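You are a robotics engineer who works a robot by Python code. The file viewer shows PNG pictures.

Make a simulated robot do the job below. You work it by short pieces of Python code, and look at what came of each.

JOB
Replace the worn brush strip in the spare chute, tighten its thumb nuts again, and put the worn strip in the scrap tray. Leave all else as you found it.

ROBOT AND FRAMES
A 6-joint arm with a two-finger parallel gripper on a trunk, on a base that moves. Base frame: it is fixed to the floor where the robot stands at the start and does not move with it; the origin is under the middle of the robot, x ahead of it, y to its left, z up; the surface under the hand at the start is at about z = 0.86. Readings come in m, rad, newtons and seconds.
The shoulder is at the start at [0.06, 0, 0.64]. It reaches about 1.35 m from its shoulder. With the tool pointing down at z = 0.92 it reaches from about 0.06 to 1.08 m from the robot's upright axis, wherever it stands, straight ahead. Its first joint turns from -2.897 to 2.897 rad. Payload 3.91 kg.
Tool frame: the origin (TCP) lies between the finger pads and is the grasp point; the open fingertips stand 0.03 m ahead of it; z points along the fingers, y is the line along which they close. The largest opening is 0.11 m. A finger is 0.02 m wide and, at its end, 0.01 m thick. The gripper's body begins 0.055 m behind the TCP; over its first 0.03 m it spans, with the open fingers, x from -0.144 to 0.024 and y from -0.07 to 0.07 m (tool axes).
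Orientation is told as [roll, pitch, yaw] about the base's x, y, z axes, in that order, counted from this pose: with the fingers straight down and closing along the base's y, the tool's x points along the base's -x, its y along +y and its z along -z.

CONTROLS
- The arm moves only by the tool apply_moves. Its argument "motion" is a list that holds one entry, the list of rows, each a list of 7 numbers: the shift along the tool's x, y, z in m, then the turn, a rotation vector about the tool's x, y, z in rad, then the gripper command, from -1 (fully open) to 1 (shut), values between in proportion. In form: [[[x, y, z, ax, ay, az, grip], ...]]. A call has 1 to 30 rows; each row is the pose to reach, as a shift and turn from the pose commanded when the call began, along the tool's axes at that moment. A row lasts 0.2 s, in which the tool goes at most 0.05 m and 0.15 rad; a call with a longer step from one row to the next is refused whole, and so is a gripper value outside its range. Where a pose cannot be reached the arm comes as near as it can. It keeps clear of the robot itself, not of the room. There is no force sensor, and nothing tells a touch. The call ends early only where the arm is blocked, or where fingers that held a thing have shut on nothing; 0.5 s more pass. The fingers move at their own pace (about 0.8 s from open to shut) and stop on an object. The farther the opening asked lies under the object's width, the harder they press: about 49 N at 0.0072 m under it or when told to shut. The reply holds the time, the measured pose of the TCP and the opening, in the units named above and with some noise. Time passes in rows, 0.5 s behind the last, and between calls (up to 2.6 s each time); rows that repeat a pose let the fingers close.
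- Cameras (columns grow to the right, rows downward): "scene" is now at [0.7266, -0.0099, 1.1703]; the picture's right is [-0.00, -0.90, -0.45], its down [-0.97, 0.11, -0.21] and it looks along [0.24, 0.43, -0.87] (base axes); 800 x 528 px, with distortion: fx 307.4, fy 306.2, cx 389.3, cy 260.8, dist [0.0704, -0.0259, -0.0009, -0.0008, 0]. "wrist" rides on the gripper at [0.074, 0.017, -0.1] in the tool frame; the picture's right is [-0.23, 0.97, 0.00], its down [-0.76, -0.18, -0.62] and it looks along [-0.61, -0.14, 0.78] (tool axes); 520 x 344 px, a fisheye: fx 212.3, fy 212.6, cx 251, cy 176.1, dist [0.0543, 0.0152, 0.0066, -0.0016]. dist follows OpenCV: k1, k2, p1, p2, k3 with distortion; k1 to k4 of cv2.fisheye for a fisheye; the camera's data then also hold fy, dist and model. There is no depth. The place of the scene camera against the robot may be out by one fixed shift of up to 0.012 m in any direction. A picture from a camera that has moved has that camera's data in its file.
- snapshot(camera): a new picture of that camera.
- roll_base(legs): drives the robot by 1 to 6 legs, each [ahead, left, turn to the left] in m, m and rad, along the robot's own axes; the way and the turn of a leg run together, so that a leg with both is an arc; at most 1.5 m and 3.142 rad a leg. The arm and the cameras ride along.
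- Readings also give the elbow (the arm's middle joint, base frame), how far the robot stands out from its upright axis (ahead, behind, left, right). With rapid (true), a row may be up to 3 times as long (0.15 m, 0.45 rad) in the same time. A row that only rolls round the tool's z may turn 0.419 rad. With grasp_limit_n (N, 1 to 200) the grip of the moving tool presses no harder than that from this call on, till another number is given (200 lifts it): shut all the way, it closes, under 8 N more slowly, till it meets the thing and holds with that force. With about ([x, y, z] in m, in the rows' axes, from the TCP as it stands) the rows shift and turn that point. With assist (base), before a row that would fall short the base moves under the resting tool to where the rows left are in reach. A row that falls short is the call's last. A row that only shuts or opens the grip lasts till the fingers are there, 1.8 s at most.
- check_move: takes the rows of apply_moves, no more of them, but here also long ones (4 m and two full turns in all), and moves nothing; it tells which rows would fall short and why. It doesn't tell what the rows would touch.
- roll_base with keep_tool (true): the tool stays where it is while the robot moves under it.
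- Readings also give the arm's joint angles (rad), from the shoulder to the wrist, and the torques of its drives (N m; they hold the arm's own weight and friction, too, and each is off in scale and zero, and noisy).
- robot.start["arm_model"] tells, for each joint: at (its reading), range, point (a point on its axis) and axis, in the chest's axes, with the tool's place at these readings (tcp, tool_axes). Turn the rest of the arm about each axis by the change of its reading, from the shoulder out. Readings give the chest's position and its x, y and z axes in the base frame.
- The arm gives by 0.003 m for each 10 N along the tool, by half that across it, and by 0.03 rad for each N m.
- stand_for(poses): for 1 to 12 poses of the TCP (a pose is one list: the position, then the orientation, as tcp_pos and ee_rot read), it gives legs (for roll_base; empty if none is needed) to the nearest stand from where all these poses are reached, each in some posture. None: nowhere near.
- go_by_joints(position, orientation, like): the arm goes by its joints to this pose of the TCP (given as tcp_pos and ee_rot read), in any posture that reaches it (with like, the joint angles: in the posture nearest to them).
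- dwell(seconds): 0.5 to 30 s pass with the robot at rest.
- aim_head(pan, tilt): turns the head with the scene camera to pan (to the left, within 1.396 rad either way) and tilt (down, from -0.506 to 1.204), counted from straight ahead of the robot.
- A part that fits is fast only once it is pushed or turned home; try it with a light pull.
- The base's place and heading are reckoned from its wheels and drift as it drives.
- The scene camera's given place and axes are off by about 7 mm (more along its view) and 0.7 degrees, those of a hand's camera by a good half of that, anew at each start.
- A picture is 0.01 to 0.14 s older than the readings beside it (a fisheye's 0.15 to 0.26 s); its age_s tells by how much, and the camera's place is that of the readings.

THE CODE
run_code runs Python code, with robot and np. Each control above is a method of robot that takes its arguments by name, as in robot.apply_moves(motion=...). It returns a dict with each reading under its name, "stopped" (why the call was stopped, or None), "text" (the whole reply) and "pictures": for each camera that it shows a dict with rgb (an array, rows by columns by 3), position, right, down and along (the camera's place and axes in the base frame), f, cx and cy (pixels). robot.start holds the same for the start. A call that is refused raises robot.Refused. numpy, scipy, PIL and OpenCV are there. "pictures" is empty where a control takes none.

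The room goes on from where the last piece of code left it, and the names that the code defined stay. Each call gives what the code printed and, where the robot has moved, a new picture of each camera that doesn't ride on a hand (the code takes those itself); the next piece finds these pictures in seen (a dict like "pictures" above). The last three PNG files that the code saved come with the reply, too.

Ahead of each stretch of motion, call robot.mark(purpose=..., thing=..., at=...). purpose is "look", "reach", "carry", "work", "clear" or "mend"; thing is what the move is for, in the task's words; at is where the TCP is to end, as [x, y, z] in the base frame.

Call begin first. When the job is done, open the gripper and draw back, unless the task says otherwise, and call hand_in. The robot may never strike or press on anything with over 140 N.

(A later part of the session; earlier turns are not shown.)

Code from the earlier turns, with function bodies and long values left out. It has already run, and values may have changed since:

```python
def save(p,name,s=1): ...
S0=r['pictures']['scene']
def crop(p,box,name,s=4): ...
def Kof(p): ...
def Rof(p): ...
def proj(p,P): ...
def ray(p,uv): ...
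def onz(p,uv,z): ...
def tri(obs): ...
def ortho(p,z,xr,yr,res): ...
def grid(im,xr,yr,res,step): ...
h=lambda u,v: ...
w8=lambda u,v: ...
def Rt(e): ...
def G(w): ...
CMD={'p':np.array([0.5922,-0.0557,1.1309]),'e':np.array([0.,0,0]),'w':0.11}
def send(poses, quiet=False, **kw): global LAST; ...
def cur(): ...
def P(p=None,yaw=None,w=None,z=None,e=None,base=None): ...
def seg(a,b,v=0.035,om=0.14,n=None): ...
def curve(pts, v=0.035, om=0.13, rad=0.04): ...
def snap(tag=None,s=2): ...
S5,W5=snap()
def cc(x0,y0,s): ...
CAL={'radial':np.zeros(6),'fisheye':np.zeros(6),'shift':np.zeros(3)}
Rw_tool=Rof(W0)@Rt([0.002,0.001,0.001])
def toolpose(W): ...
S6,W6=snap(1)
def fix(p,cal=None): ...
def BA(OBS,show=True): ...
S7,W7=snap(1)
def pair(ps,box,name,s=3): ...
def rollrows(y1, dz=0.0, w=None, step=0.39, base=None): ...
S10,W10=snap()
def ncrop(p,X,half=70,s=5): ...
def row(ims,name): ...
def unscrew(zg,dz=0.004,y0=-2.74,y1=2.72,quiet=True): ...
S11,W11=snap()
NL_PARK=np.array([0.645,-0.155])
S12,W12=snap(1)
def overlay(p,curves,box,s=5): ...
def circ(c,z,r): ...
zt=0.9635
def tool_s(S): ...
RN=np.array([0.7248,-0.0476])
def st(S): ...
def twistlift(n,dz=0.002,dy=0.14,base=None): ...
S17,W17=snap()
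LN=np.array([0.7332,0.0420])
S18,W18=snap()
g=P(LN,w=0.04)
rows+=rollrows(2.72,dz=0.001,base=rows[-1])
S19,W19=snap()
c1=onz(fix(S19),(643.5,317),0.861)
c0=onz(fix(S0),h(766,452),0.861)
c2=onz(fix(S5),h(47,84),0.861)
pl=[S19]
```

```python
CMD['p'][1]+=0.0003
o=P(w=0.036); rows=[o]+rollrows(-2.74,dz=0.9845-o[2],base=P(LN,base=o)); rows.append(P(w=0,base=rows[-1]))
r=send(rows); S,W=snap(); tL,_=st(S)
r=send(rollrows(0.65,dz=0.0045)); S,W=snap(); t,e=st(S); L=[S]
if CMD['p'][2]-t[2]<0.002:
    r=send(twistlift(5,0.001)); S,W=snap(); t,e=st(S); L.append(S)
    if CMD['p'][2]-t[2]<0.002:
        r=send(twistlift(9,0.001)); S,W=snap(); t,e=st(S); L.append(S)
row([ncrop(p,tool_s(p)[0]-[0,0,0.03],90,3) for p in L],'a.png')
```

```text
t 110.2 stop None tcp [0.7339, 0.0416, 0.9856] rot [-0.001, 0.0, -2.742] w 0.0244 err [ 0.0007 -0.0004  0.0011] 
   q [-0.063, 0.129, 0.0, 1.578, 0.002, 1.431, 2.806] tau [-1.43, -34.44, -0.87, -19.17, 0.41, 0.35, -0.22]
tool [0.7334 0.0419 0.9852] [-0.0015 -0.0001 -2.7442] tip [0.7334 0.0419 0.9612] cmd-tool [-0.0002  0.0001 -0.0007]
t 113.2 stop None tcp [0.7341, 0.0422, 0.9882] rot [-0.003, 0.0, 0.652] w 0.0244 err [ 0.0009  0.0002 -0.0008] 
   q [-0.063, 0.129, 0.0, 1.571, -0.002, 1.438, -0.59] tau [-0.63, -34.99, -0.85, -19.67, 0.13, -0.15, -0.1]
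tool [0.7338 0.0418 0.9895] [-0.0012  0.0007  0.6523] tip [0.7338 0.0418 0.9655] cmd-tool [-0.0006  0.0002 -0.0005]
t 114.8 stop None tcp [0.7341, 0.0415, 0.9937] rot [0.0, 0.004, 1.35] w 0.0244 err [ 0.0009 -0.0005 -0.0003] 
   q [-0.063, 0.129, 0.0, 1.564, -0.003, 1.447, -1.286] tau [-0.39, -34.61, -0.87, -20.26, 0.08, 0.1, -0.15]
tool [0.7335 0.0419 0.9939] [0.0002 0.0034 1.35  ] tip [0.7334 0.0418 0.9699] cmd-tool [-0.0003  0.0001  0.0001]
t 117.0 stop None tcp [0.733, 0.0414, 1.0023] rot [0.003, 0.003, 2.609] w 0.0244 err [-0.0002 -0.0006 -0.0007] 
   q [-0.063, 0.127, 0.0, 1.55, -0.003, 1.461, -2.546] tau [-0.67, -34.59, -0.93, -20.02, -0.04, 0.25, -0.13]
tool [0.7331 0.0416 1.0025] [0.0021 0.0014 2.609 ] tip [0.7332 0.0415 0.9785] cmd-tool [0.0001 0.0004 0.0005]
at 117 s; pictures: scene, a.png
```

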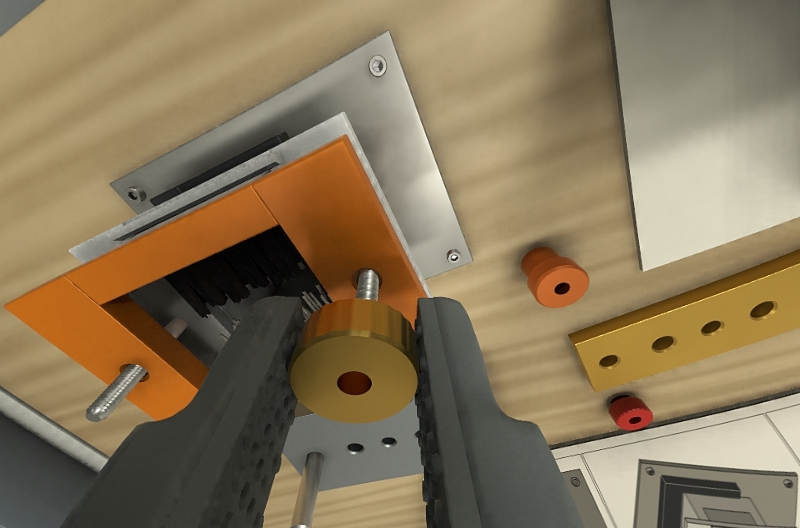

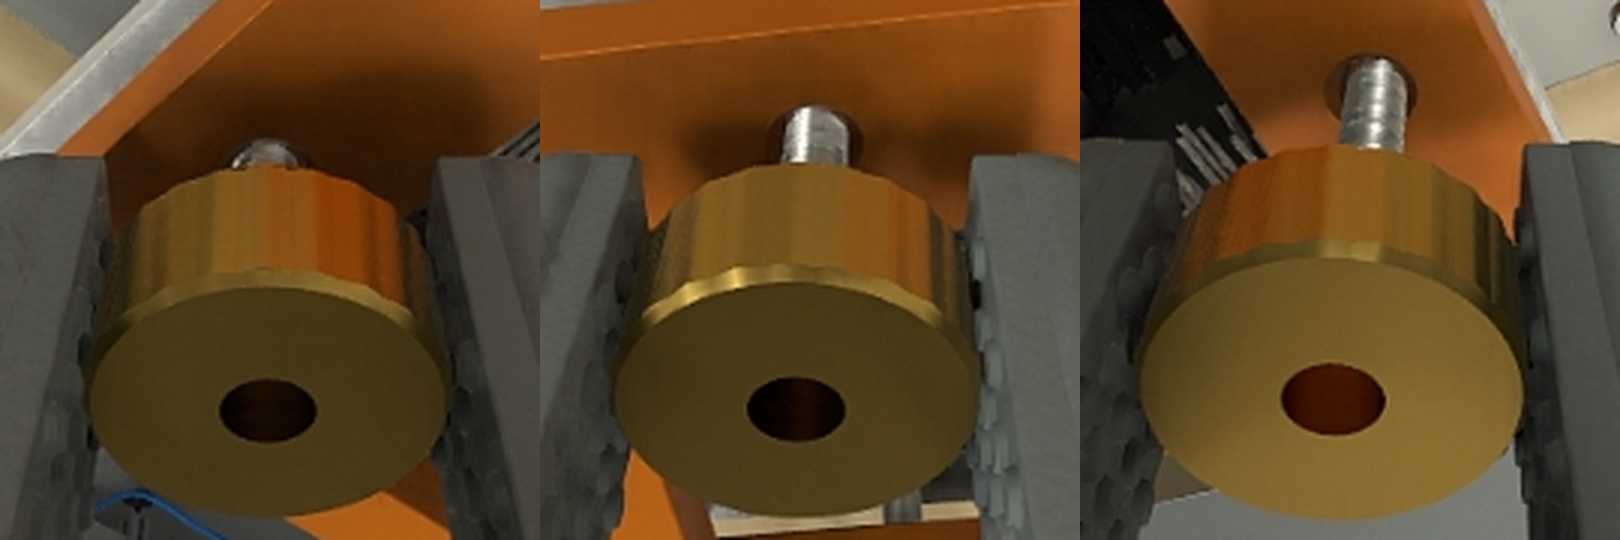

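```python
robot.mark(purpose="carry", thing="left thumb nut", at=[*NL_PARK,0.891])
rows=curve([P(z=1.018,yaw=2.45),P([0.70,-0.06,1.02],yaw=1.35),P([*NL_PARK,0.99],yaw=0.1),P([*NL_PARK,0.90],yaw=-0.1)],om=0.145,rad=0.02)
rows+=[P(z=0.894,base=rows[-1]),P(z=0.8903,base=rows[-1])]
r=send(rows); S,W=snap(); st(S); save(S,'s.png',1)
```

```text
t 121.9 stop None tcp [0.6448, -0.157, 0.8899] rot [0.0, -0.002, -0.098] w 0.0244 err [-0.0002 -0.002  -0.0004] 
   q [0.262, 0.037, 0.0, 1.862, 0.0, 1.237, -0.162] tau [-1.11, -28.29, -0.68, -18.1, 0.17, -0.07, -0.1]
tool [ 0.6445 -0.1566  0.891 ] [-0.0011 -0.0021 -0.0994] tip [ 0.6446 -0.1566  0.867 ] cmd-tool [ 0.0005  0.0016 -0.0007]
at 122 s; pictures: scene, s.png
```

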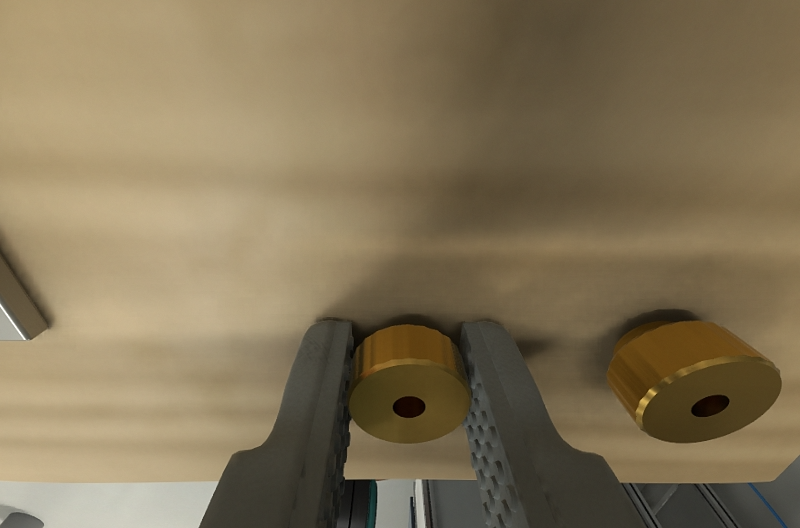

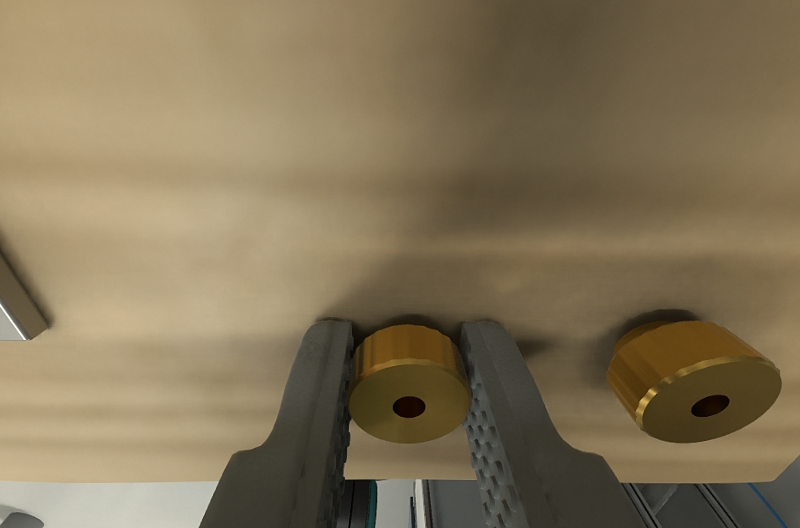

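```python
NL_AT=np.array([0.6446,-0.1566]); NR_AT=np.array([0.6407,-0.2152])
CC=(RN+LN)/2; CY=-np.arctan2(LN[0]-RN[0],LN[1]-RN[1]); print(CC,CY)
ex=np.array([np.cos(CY),np.sin(CY),0]); ey=np.array([-np.sin(CY),np.cos(CY),0])
def C(a,b,z): return np.array([*CC,0])+a*ex+b*ey+np.array([0,0,z])
def toC(X): d=np.asarray(X)-[*CC,0]; return np.array([d@ex,d@ey,d[...,2]]).T
robot.mark(purpose="clear", thing="left thumb nut", at=[*NL_PARK,0.91])
o=P(w=0.038); r=send([o],quiet=True)
robot.mark(purpose="reach", thing="clamp frame of the spare chute", at=[*CC,0.969])
r=send(curve([P(z=0.925),P([0.66,-0.135,1.015],yaw=-0.6,w=0.07),P([*CC,1.015],yaw=CY-np.pi/2,w=0.094)],om=0.145,rad=0.02))
S20,W20=snap(1); st(S20)
```

```text
[ 0.729  -0.0028] -0.09347678115858904
t 125.6 stop None tcp [0.7295, -0.0002, 1.0154] rot [-0.005, -0.005, -1.667] w 0.0927 err [0.0005 0.0026 0.0004] 
   q [0.002, 0.12, 0.0, 1.534, -0.005, 1.489, 1.665] tau [-0.81, -33.84, -0.96, -19.86, -0.03, 0.04, -0.18]
tool [ 0.7299 -0.0025  1.0157] [-0.0046 -0.0058 -1.6663] tip [ 0.7298 -0.0026  0.9917] cmd-tool [-0.0009 -0.0003 -0.0007]
at 126 s; pictures: scene, s.png, w.png
```

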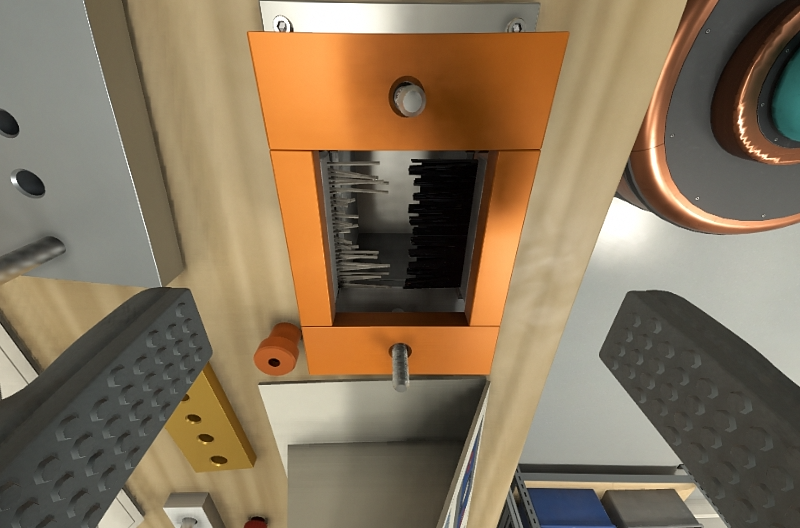

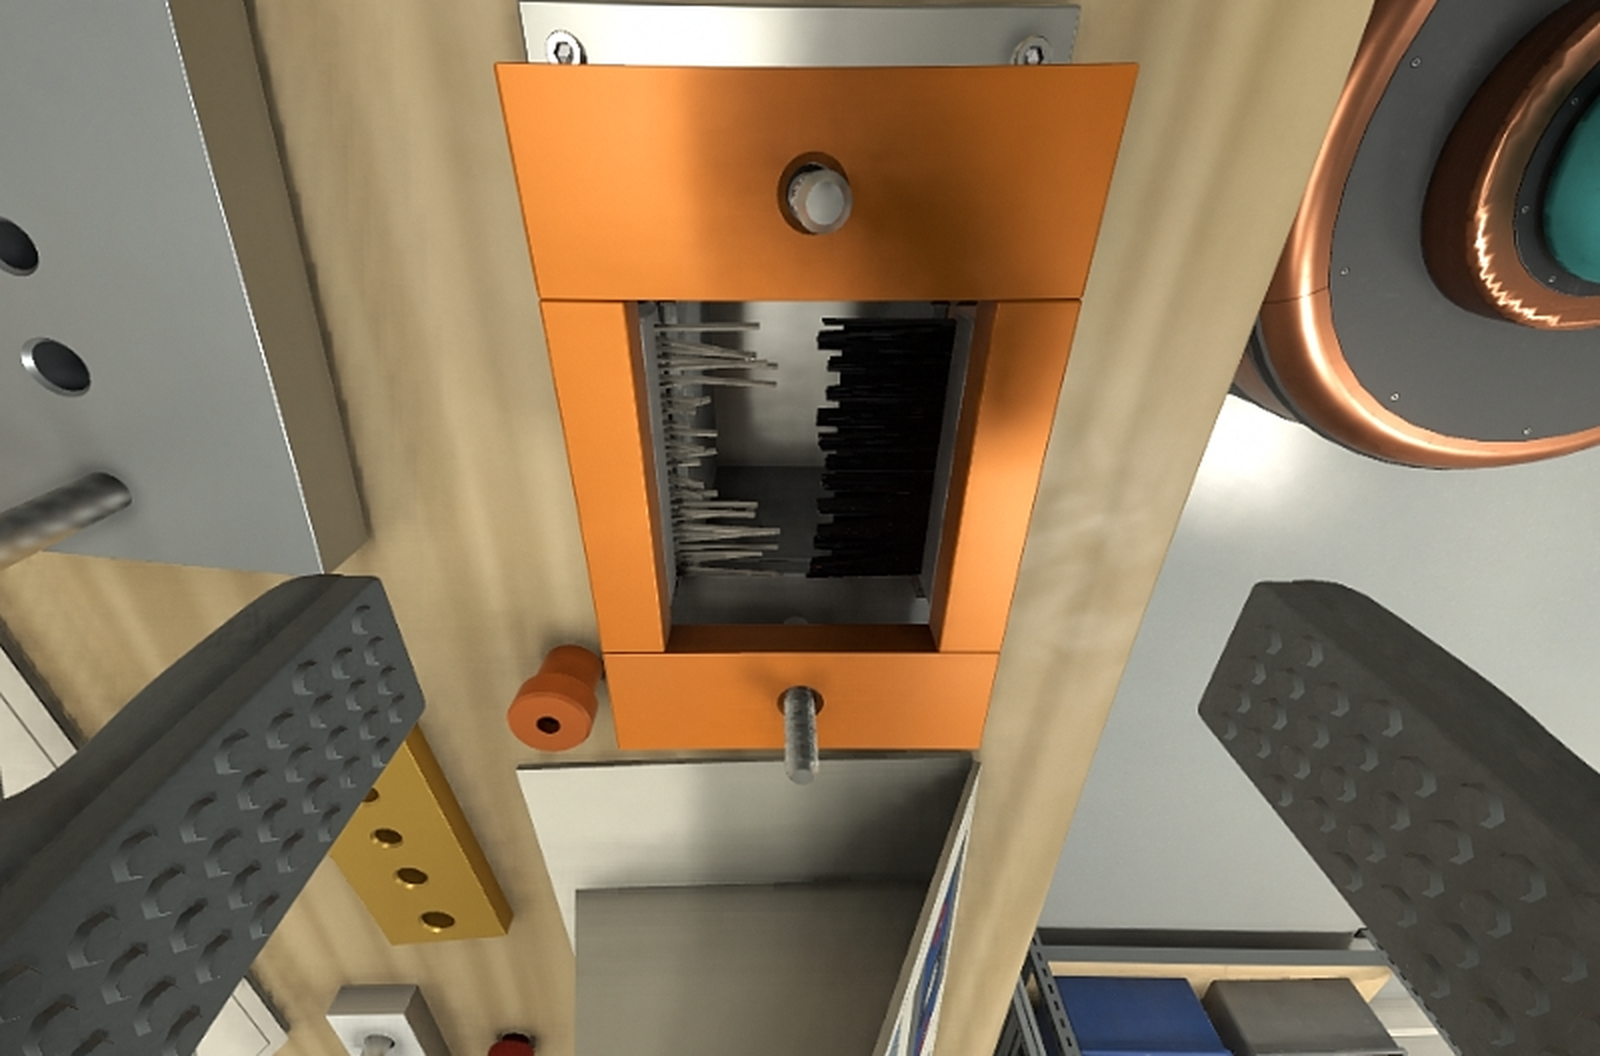

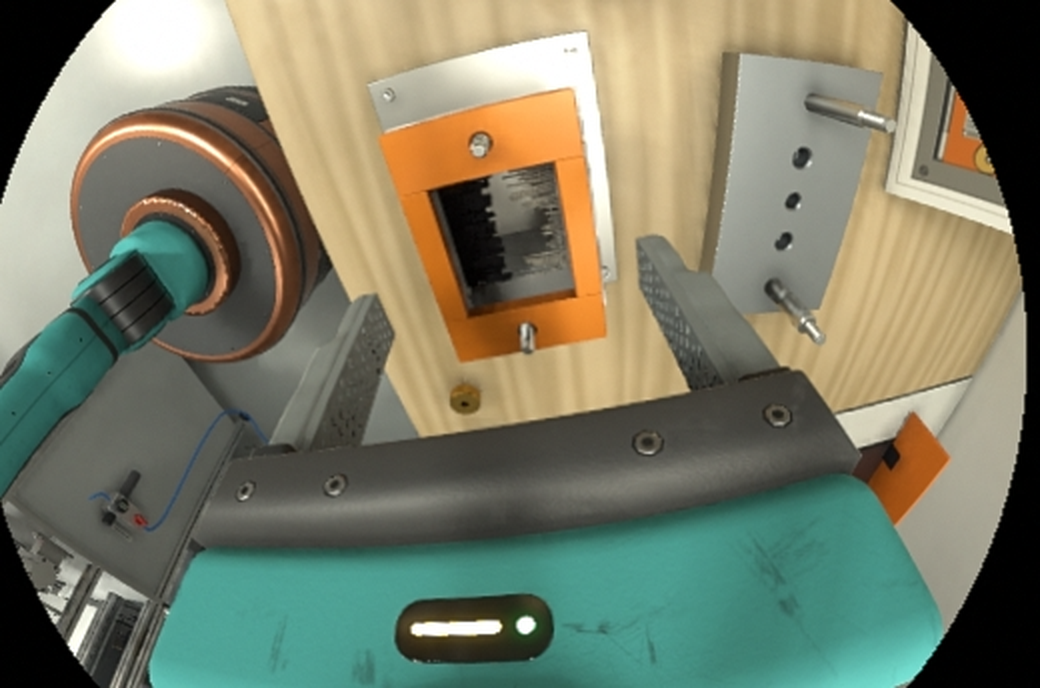

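```python
f=fix(S20)
for n,uv in dict(FR=(497,65),NR=(1138,65),FL=(618,747),NL=(979,749),iFL=(665,652),iNL=(940,652),hR=(813,190),hL=(800,702)).items(): print(n,toC(onz(f,h(*uv),0.9473)))
def onplane(p,uv,n,X0):
    d=ray(p,uv)[0]; t=((X0-p['position'])@n)/(d@n); return p['position']+t*d
print('inner bottom',toC(onplane(f,h(670,625),ey,C(0,0.032,0))),toC(onplane(f,h(929,625),ey,C(0,0.032,0))))
print('flange NR',toC(tri([(fix(S6),h(818,186)),(fix(S7),h(847,206)),(fix(S12),h(586,256))])[0]))
print('flange NL',toC(tri([(fix(S6),h(1321,494)),(fix(S7),h(1465,579))])[0]))
print('strip top inner L',toC(tri([(fix(S12),h(1191,521)),(fix(S10),(656,307)),(fix(S11),(652,309))])[0]))
print('hole edge',toC(onz(f,h(778,190),0.9473)),toC(onz(f,h(813,151),0.9473)))
```

```text
FR [ 0.0375 -0.0579  0.9473]
NR [-0.0376 -0.0583  0.9473]
FL [0.0376 0.0571 0.9473]
NL [-0.038   0.0576  0.9473]
iFL [0.0258 0.0316 0.9473]
iNL [-0.0267  0.0315  0.9473]
hR [ 0.0001 -0.0458  0.9473]
hL [-0.0002  0.0446  0.9473]
inner bottom [0.0262 0.032  0.9386] [-0.0266  0.032   0.9385]
flange NR [-0.043  -0.0558  0.9214]
flange NL [-0.0428  0.0565  0.9219]
strip top inner L [0.0279 0.0282 0.937 ]
hole edge [ 0.0046 -0.0458  0.9473] [ 0.0002 -0.05    0.9473]
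at 126 s; pictures: none, as the robot has not moved
```

```python
r=send(curve([P(C(0,-0.0003,0.9683))],v=0.025)); S21,W21=snap(); t,e=st(S21)
d=np.array([*C(0,-0.0003,0.9687)])-t
print('corr',d)
rows=[]
g=cur()
if np.abs(d).max()>0.0009: g[:3]+=0.7*d; rows.append(g.copy())
g[6]=0; rows.append(g)
r=send(rows); S22,W22=snap(); tF,eF=st(S22)
robot.mark(purpose="carry", thing="clamp frame of the spare chute", at=[0.76,-0.19,0.888])
z0=CMD['p'][2]
r=send([P(z=z0+0.002),P(z=z0+0.005),P(z=z0+0.008)]); S23,W23=snap(); st(S23); save(W23,'w.png',2)
```

```text
t 126.8 stop None tcp [0.7287, -0.0044, 0.9684] rot [-0.003, -0.005, -1.665] w 0.0927 err [-0.0003 -0.0013  0.0001] 
   q [0.005, 0.122, 0.0, 1.618, -0.003, 1.403, 1.66] tau [-1.09, -34.39, -0.81, -19.35, -0.2, -0.04, -0.11]
tool [ 0.7289 -0.0043  0.9687] [-0.0043 -0.0046 -1.6641] tip [ 0.7288 -0.0044  0.9447] cmd-tool [ 0.      0.0012 -0.0004]
corr [0.     0.0012 0.    ]
t 128.2 stop None tcp [0.7294, -0.0027, 0.9678] rot [-0.001, 0.0, -1.667] w 0.075 err [ 0.0004 -0.0004 -0.0005] 
   q [0.005, 0.122, 0.0, 1.618, 0.0, 1.4, 1.66] tau [-0.65, -34.23, -1.17, -19.28, -0.14, 0.22, -0.15]
tool [ 0.7292 -0.0033  0.968 ] [-0.0021  0.0001 -1.6644] tip [ 0.7292 -0.0033  0.944 ] cmd-tool [-0.0002  0.001   0.0003]
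t 129.2 stop None tcp [0.7291, -0.0027, 0.9755] rot [-0.003, 0.002, -1.667] w 0.075 err [ 0.0001 -0.0004 -0.0008] 
   q [0.005, 0.122, 0.0, 1.604, 0.002, 1.415, 1.66] tau [-0.9, -34.97, -1.03, -20.5, -0.09, 0.08, -0.16]
tool [ 0.7294 -0.0032  0.9763] [-0.0031  0.0014 -1.6642] tip [ 0.7293 -0.0032  0.9523] cmd-tool [-0.0004  0.0009 -0.    ]
at 129 s; pictures: scene, w.png
```

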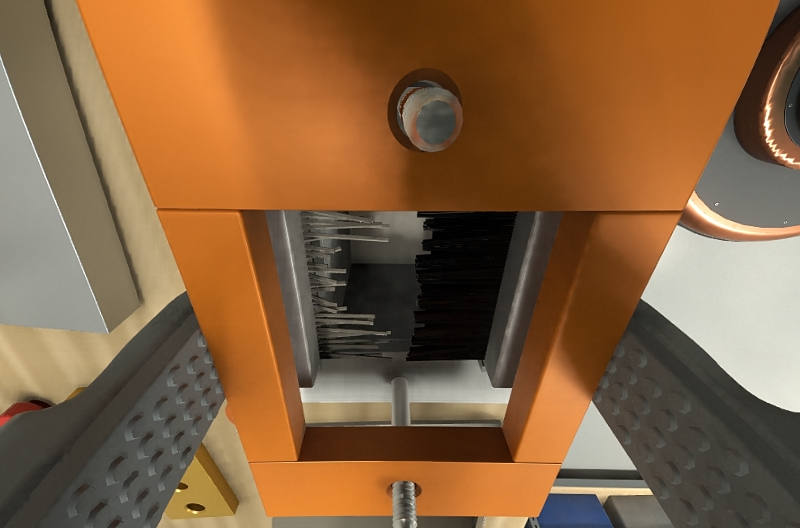

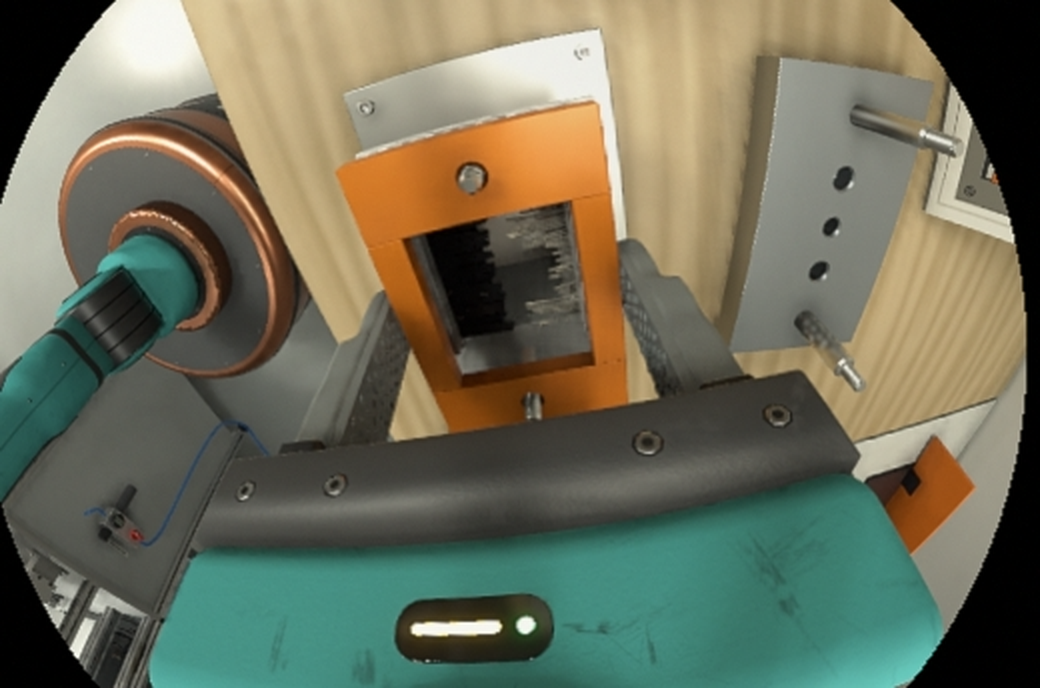

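```python
r=send([P(z=z) for z in (0.980,0.984,0.988,0.992,0.996,1.001,1.006)]); S24,W24=snap(); t,e=st(S24); save(S24,'s.png',2)
FP=np.array([0.76,-0.19])
if not r['stopped'] and r['grip_width']>0.07 and abs(t[2]-1.006)<0.002:
    rows=curve([P(z=1.016),P([0.75,-0.15,1.012]),P([*FP,0.97]),P([*FP,0.897])],rad=0.03)
    rows+=[P(z=0.891,base=rows[-1]),P(z=0.8866,base=rows[-1])]
    r=send(rows); S25,W25=snap(); st(S25); save(W25,'w.png',2)
```

```text
t 131.0 stop None tcp [0.7287, -0.0018, 1.0056] rot [-0.001, 0.002, -1.667] w 0.075 err [-0.0003  0.0005 -0.0004] 
   q [0.005, 0.119, 0.0, 1.553, 0.002, 1.468, 1.66] tau [-0.55, -34.15, -0.85, -20.55, -0.07, 0.09, -0.14]
tool [ 0.7288 -0.0028  1.0063] [-0.0024  0.0014 -1.6642] tip [ 0.7287 -0.0028  0.9823] cmd-tool [ 0.0002  0.0005 -0.0003]
t 133.6 stop None tcp [0.7597, -0.1923, 0.8914] rot [0.0, 0.002, -1.663] w 0.075 err [-0.0003 -0.0023  0.0048] 
   q [0.267, 0.234, 0.0, 1.618, 0.002, 1.286, 1.396] tau [0.49, -36.3, -0.75, -17.04, -0.28, 0.22, -0.03]
tool [ 0.7599 -0.1916  0.8905] [ 0.0002  0.0008 -1.6634] tip [ 0.7599 -0.1916  0.8665] cmd-tool [ 0.0001  0.0016 -0.0039]
at 134 s; pictures: scene, s.png, w.png
```

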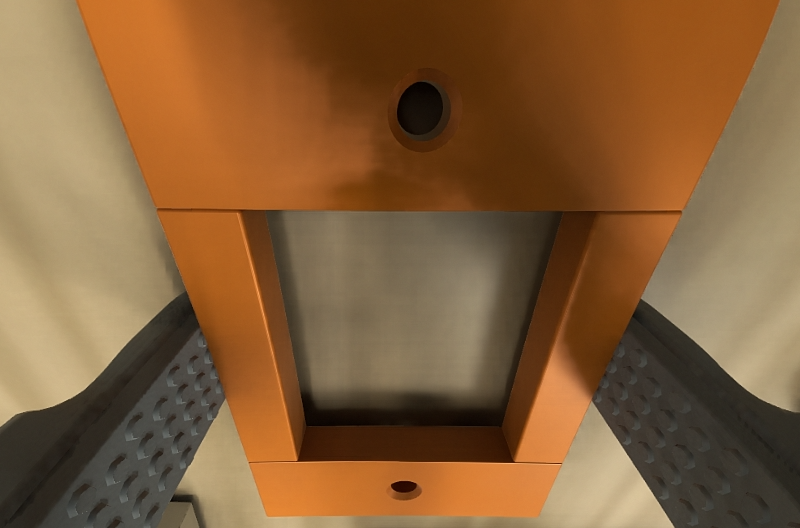

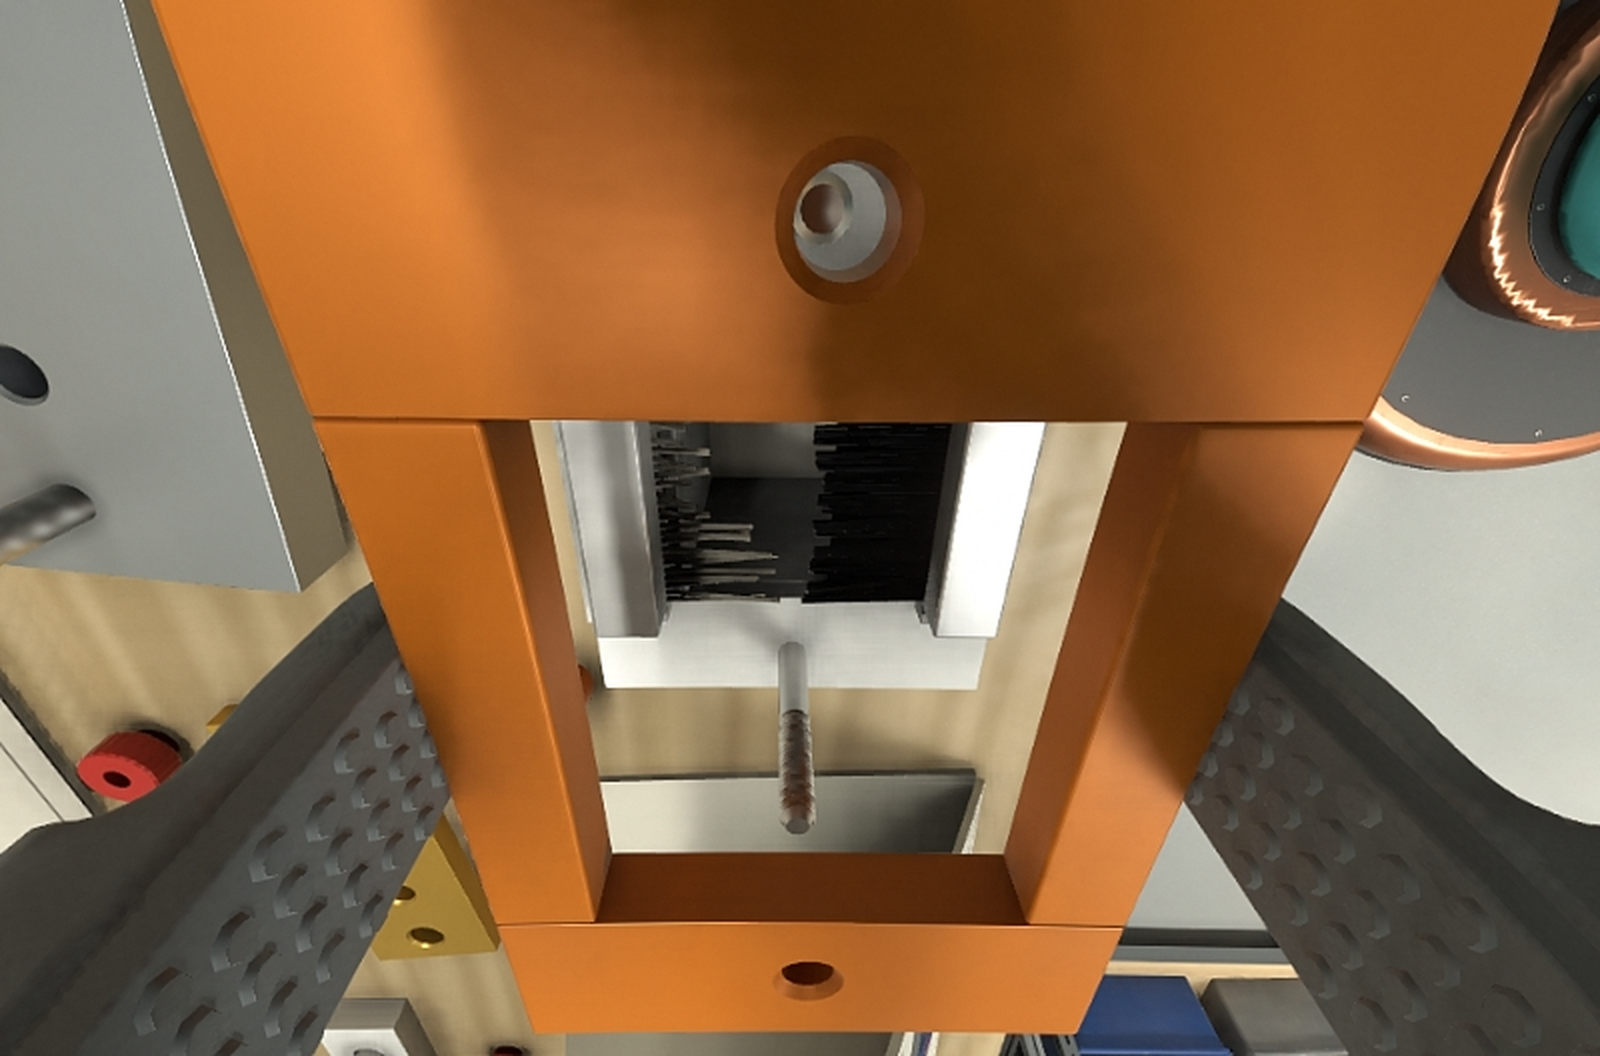

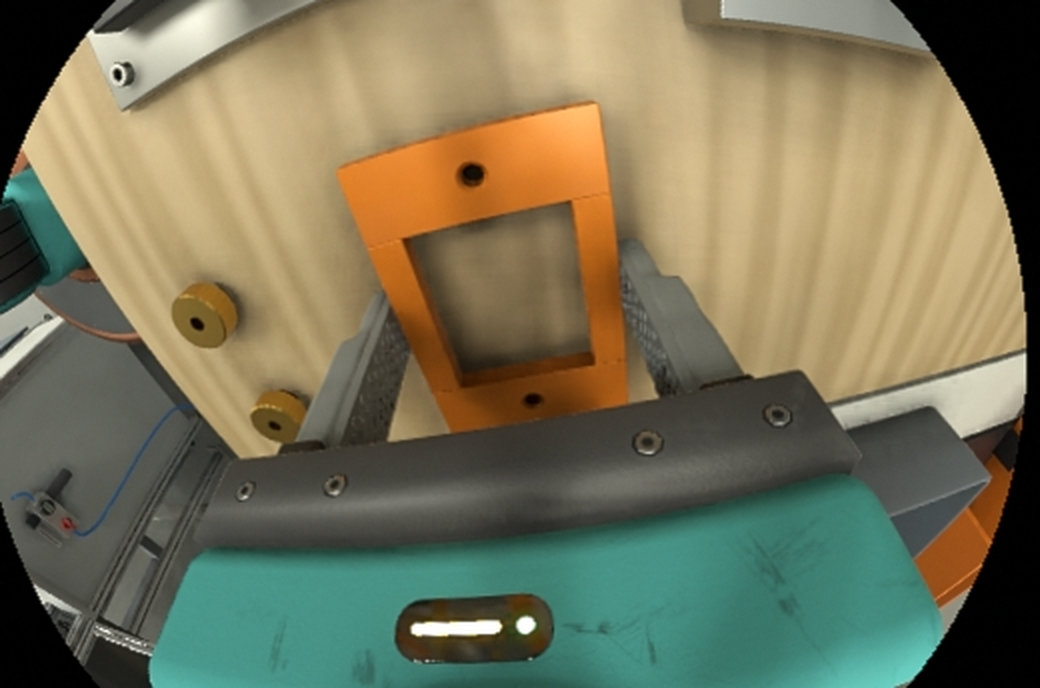

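```python
def fing(S,pr):
    tp,te=tool_s(S); Rr=Rt(te); f6=fix(S)
    d=ray(f6,[h(*pr[0]),h(*pr[1])])@Rr; o=Rr.T@(f6['position']-tp); d=d/d[:,2:3]
    return o,d,abs(d[0,1]-d[1,1])
for pa,pb in ((((544,565),(967,567)),((381,579),(1255,584))),(((571,699),(946,700)),((426,707),(1198,710)))):
    o1,d1,s1=fing(S6,pa); o2,d2,s2=fing(S20,pb)
    t=(0.0927-0.0439)/(s2-s1); print(t,o1+d1*t,o2+d2*t,0.0927/s2,0.0439/s1)
# nuts' tops on the table, seen from W25 and others
print(tri([(fix(W25),h(196,323.5)),(fix(W20),h(464.5,403.5))]))
print(tri([(fix(W25),h(274,425)),(fix(S17),(470.5,203)),(fix(S),(709.5,405))]))
```

```text
0.05688261085722325 [[-0.009   0.0229  0.0341]
 [-0.0091 -0.0233  0.0341]] [[-0.0084  0.047   0.0341]
 [-0.0085 -0.048   0.0341]] 0.05548654084221785 0.05401293691056252
0.05703170254419913 [[ 0.011   0.0231  0.0342]
 [ 0.0109 -0.0237  0.0342]] [[ 0.0109  0.0473  0.0342]
 [ 0.0106 -0.0483  0.0342]] 0.055288151139266925 0.05347099604706673
(array([ 0.6438, -0.1558,  0.8702]), [array([ 0.4, -1.1]), array([-0.1,  0.5])])
(array([ 0.6404, -0.2149,  0.872 ]), [array([-0.2,  1. ]), array([-0.4, -0. ]), array([-4.4, -3.4])])
at 134 s; pictures: none, as the robot has not moved
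```

```python
DZ=0.0037
CAL['shift']=CAL['shift']+[0,0,DZ]
CAL['fisheye']=CAL['fisheye']+np.concatenate([Rw_tool@np.array([0,0,-DZ]),np.zeros(3)])
ZT=0.8604; ZFR=0.951; ZST=0.9684; zt=0.9672
robot.mark(purpose="clear", thing="clamp frame of the spare chute", at=[*FP,0.92])
r=send([P(z=0.890),P(z=0.890,w=0.088)],quiet=True)
robot.mark(purpose="reach", thing="worn brush strip", at=[*C(0.0325,0,0.963)])
r=send(curve([P(z=0.93),P([0.76,-0.17,1.02],yaw=-1.1,w=0.08),P(C(0.0325,0,1.015),yaw=CY,w=0.074)],om=0.145,rad=0.02))
S26,W26=snap(1); st(S26)
```

```text
t 137.5 stop None tcp [0.7641, -0.0052, 1.0142] rot [-0.006, -0.002, -0.095] w 0.0738 err [ 0.0027  0.0006 -0.0008] 
   q [0.005, 0.176, 0.0, 1.466, -0.005, 1.496, 0.089] tau [-0.78, -37.33, -1.08, -19.95, 0.09, -0.08, -0.11]
tool [ 0.7634 -0.0052  1.0151] [-0.0054 -0.0018 -0.0939] tip [ 0.7634 -0.0053  0.9911] cmd-tool [-0.002  -0.0007 -0.0001]
at 138 s; pictures: scene, s.png, w.png
```

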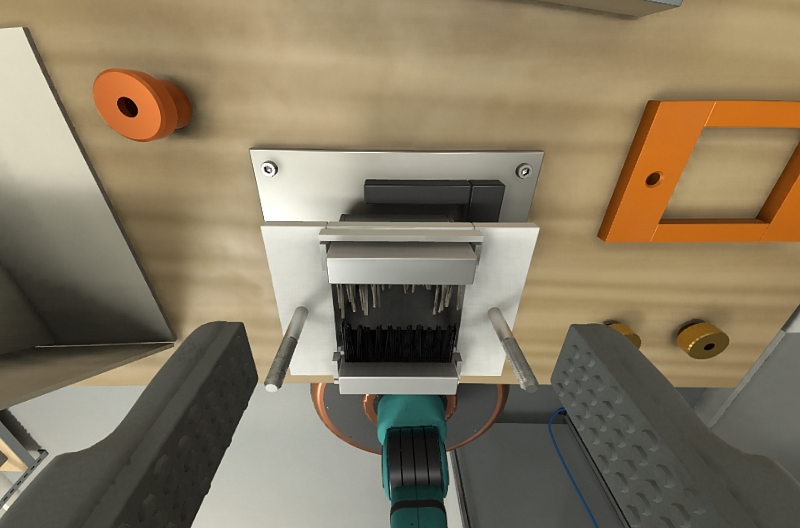

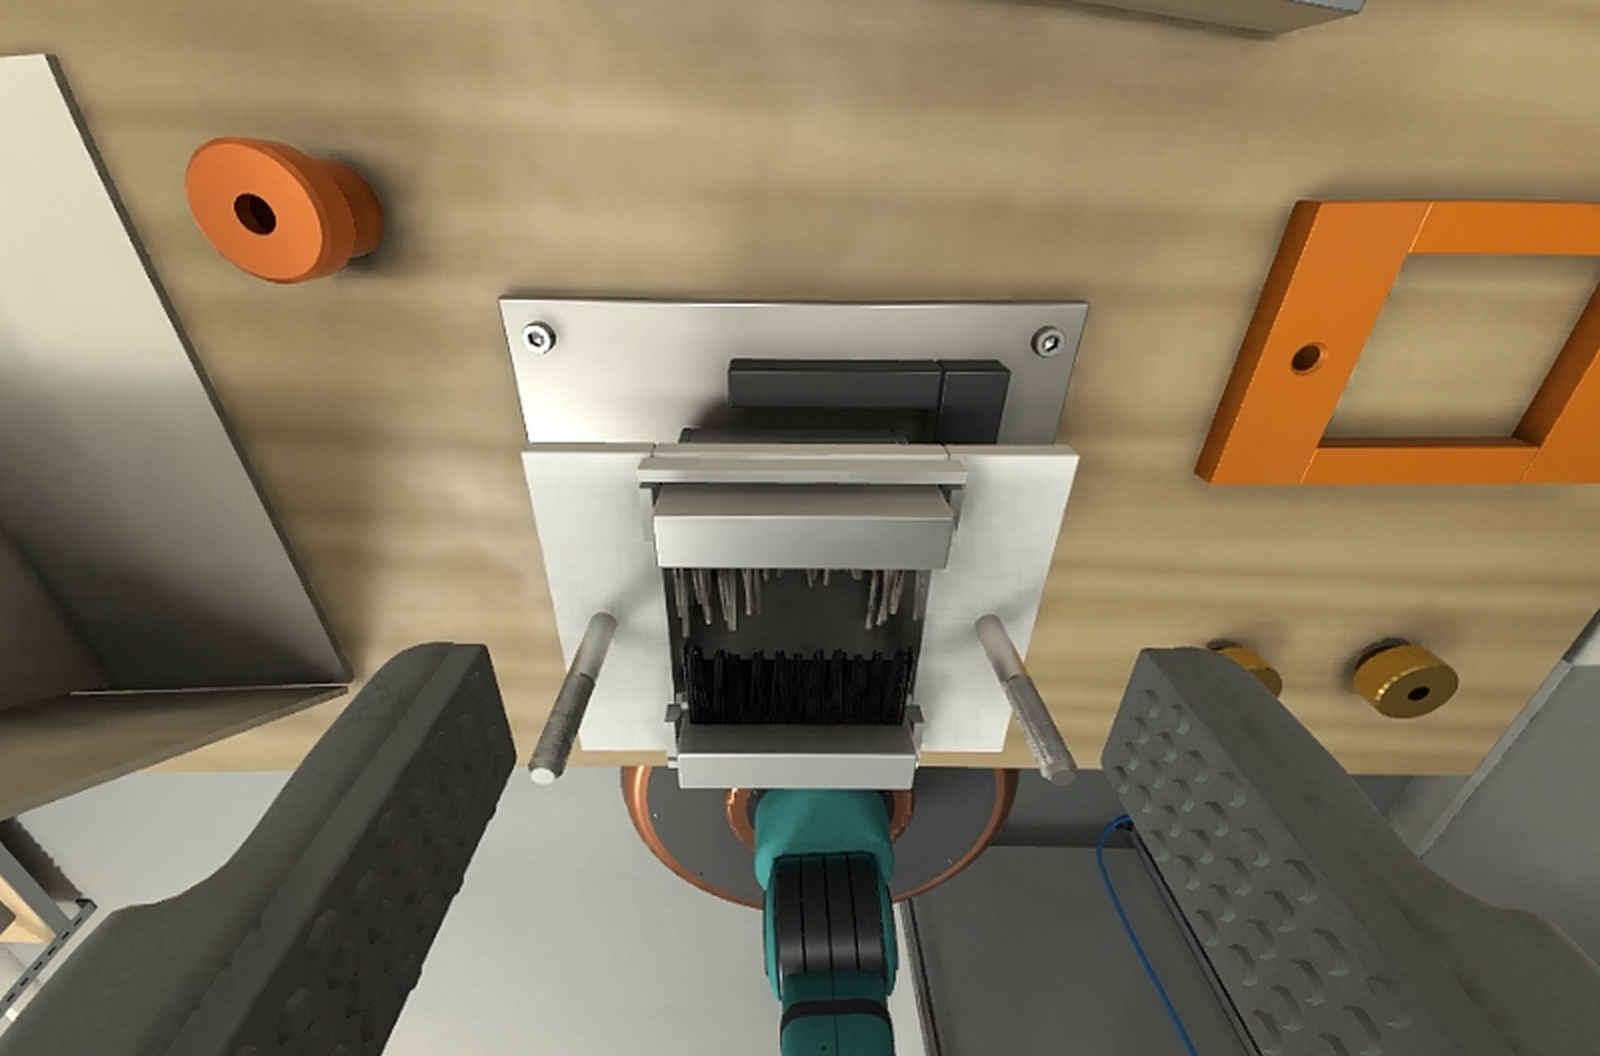

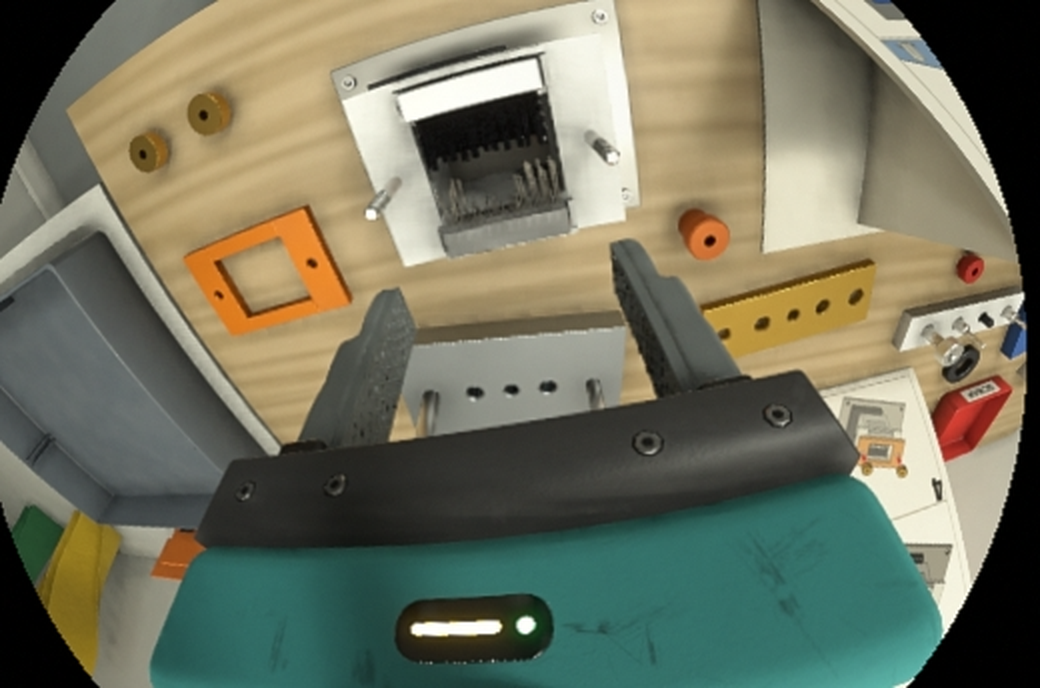

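```python
crop(S26,(300,210,500,400),'a.png',7)
f=fix(S26); ZS=0.941
print('inL',toC(tri([(f,h(660,567)),(fix(S24),h(657,637)),(fix(S12),h(1191,521))])[0]))
print('outL',toC(tri([(f,h(653,517)),(fix(S24),h(597,636))])[0]))
print('near inL',toC(tri([(f,h(677,755)),(fix(S24),h(935,637))])[0]))
print('near outL',toC(tri([(f,h(681,785)),(fix(S24),h(996,638))])[0]))
for n,uv in dict(oL=(653,517),oR=(953,518),iL=(660,567),iR=(946,569)).items(): print(n,toC(onz(f,h(*uv),ZS)))
for n,uv in dict(fl=(522,452),fr=(1079,455),nl=(583,749),nr=(1003,751)).items(): print(n,toC(onz(f,h(*uv),0.9253)))
for n,uv in dict(sl=(543,776),sr=(1061,778)).items(): print(n,toC(onz(f,h(*uv),ZST)))
```

```text
inL [0.0261 0.0271 0.9429]
outL [0.0369 0.0275 0.9423]
near inL [-0.0262  0.0276  0.9421]
near outL [-0.0375  0.0277  0.9416]
oL [0.0361 0.0279 0.941 ]
oR [ 0.0361 -0.0279  0.941 ]
iL [0.025  0.0275 0.941 ]
iR [ 0.0248 -0.0282  0.941 ]
fl [0.0423 0.056  0.9253]
fr [ 0.0422 -0.0561  0.9253]
nl [-0.0433  0.0561  0.9253]
nr [-0.0439 -0.0563  0.9253]
sl [-0.0001  0.045   0.9684]
sr [-0.0004 -0.0445  0.9684]
at 138 s; pictures: a.png
```

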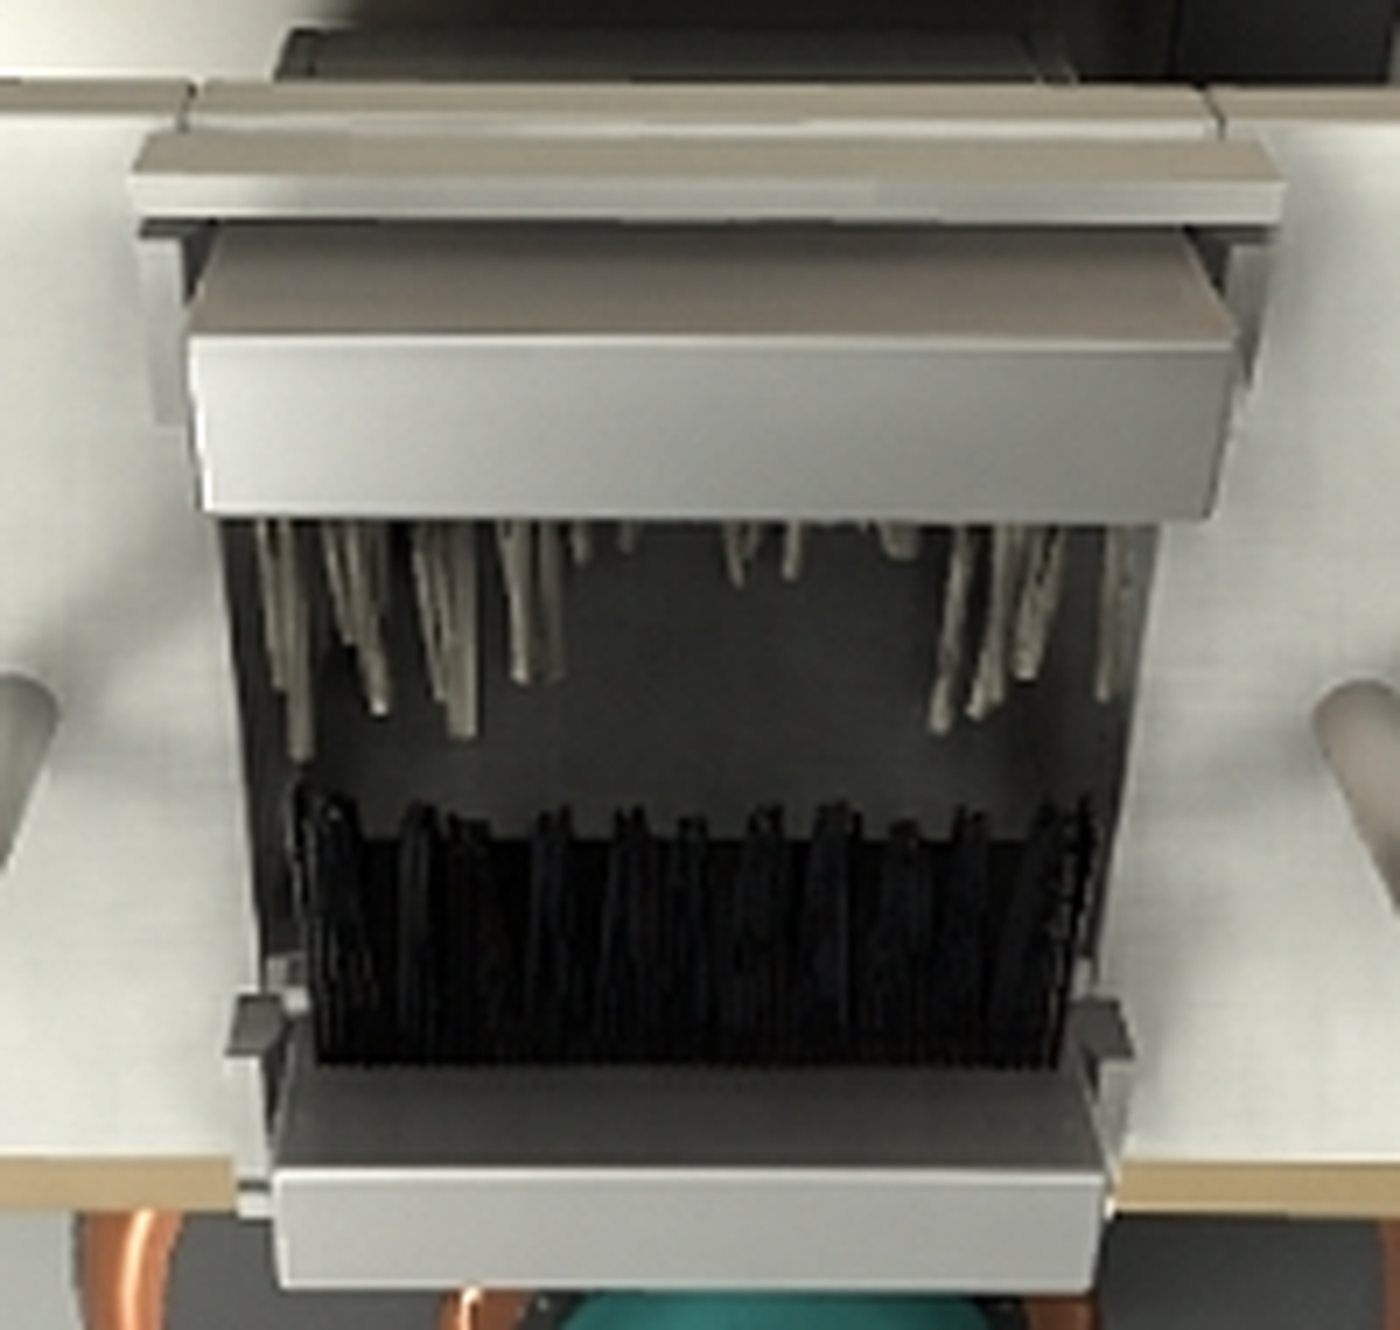

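```python
ZS=0.942
a7=cc(300,210,7)
print('wall top',toC(onplane(f,a7(130,176),ex,C(0.0418,0,0))),'wall foot',toC(onz(f,a7(152,133),0.926)))
tg=C(0.0315,0,0.965)
r=send(curve([P(tg-[0.001,0,0])],v=0.025)); S27,W27=snap(); t,e=st(S27)
d=tg-t; print('corr',d); g=cur(); rows=[]
if np.abs(d).max()>0.0009: g[:3]+=0.7*d; rows.append(g.copy())
g[6]=0; rows.append(g)
r=send(rows); S28,W28=snap(); tS,eS=st(S28); print(toC(tS))
robot.mark(purpose="carry", thing="worn brush strip", at=[1.17,0.48,0.91])
z0=CMD['p'][2]
r=send([P(z=z0+0.003),P(z=z0+0.007),P(z=z0+0.012),P(z=z0+0.025),P(z=z0+0.05)]); S29,W29=snap(); st(S29); save(S28,'s.png',2); save(W29,'w.png',2)
```

```text
wall top [0.0418 0.0319 0.9324] wall foot [0.0417 0.0319 0.926 ]
t 138.8 stop None tcp [0.7589, -0.0049, 0.9632] rot [-0.004, -0.002, -0.096] w 0.0738 err [-0.0005  0.0008 -0.0018] 
   q [0.007, 0.173, 0.0, 1.56, -0.003, 1.403, 0.089] tau [-0.83, -37.86, -0.98, -19.47, 0.0, -0.16, -0.13]
tool [ 0.7596 -0.0059  0.9652] [-0.0039 -0.0015 -0.0957] tip [ 0.7596 -0.006   0.9412] cmd-tool [-0.0002  0.0002 -0.0002]
corr [ 0.0008  0.0002 -0.0002]
t 139.7 stop None tcp [0.759, -0.0049, 0.9632] rot [-0.001, 0.0, -0.097] w 0.0544 err [-0.0004  0.0008 -0.0018] 
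   q [0.007, 0.173, 0.0, 1.56, -0.002, 1.405, 0.089] tau [-0.86, -36.76, -1.19, -19.34, 0.04, -0.01, -0.15]
tool [ 0.7598 -0.0058  0.9651] [-0.0028 -0.0003 -0.096 ] tip [ 0.7598 -0.0058  0.9411] cmd-tool [-0.0004  0.     -0.0001]
[ 0.0309 -0.0001  0.9651]
t 141.2 stop None tcp [0.7598, -0.0047, 1.015] rot [-0.003, 0.0, -0.097] w 0.0544 err [0.0004 0.001  0.    ] 
   q [0.007, 0.169, 0.0, 1.475, -0.003, 1.494, 0.089] tau [-0.79, -37.19, -0.99, -20.41, 0.0, -0.06, -0.15]
tool [ 0.7598 -0.0055  1.0144] [-0.0034 -0.0002 -0.0959] tip [ 0.7598 -0.0056  0.9904] cmd-tool [-0.0004 -0.0002  0.0006]
at 141 s; pictures: scene, s.png, w.png
```

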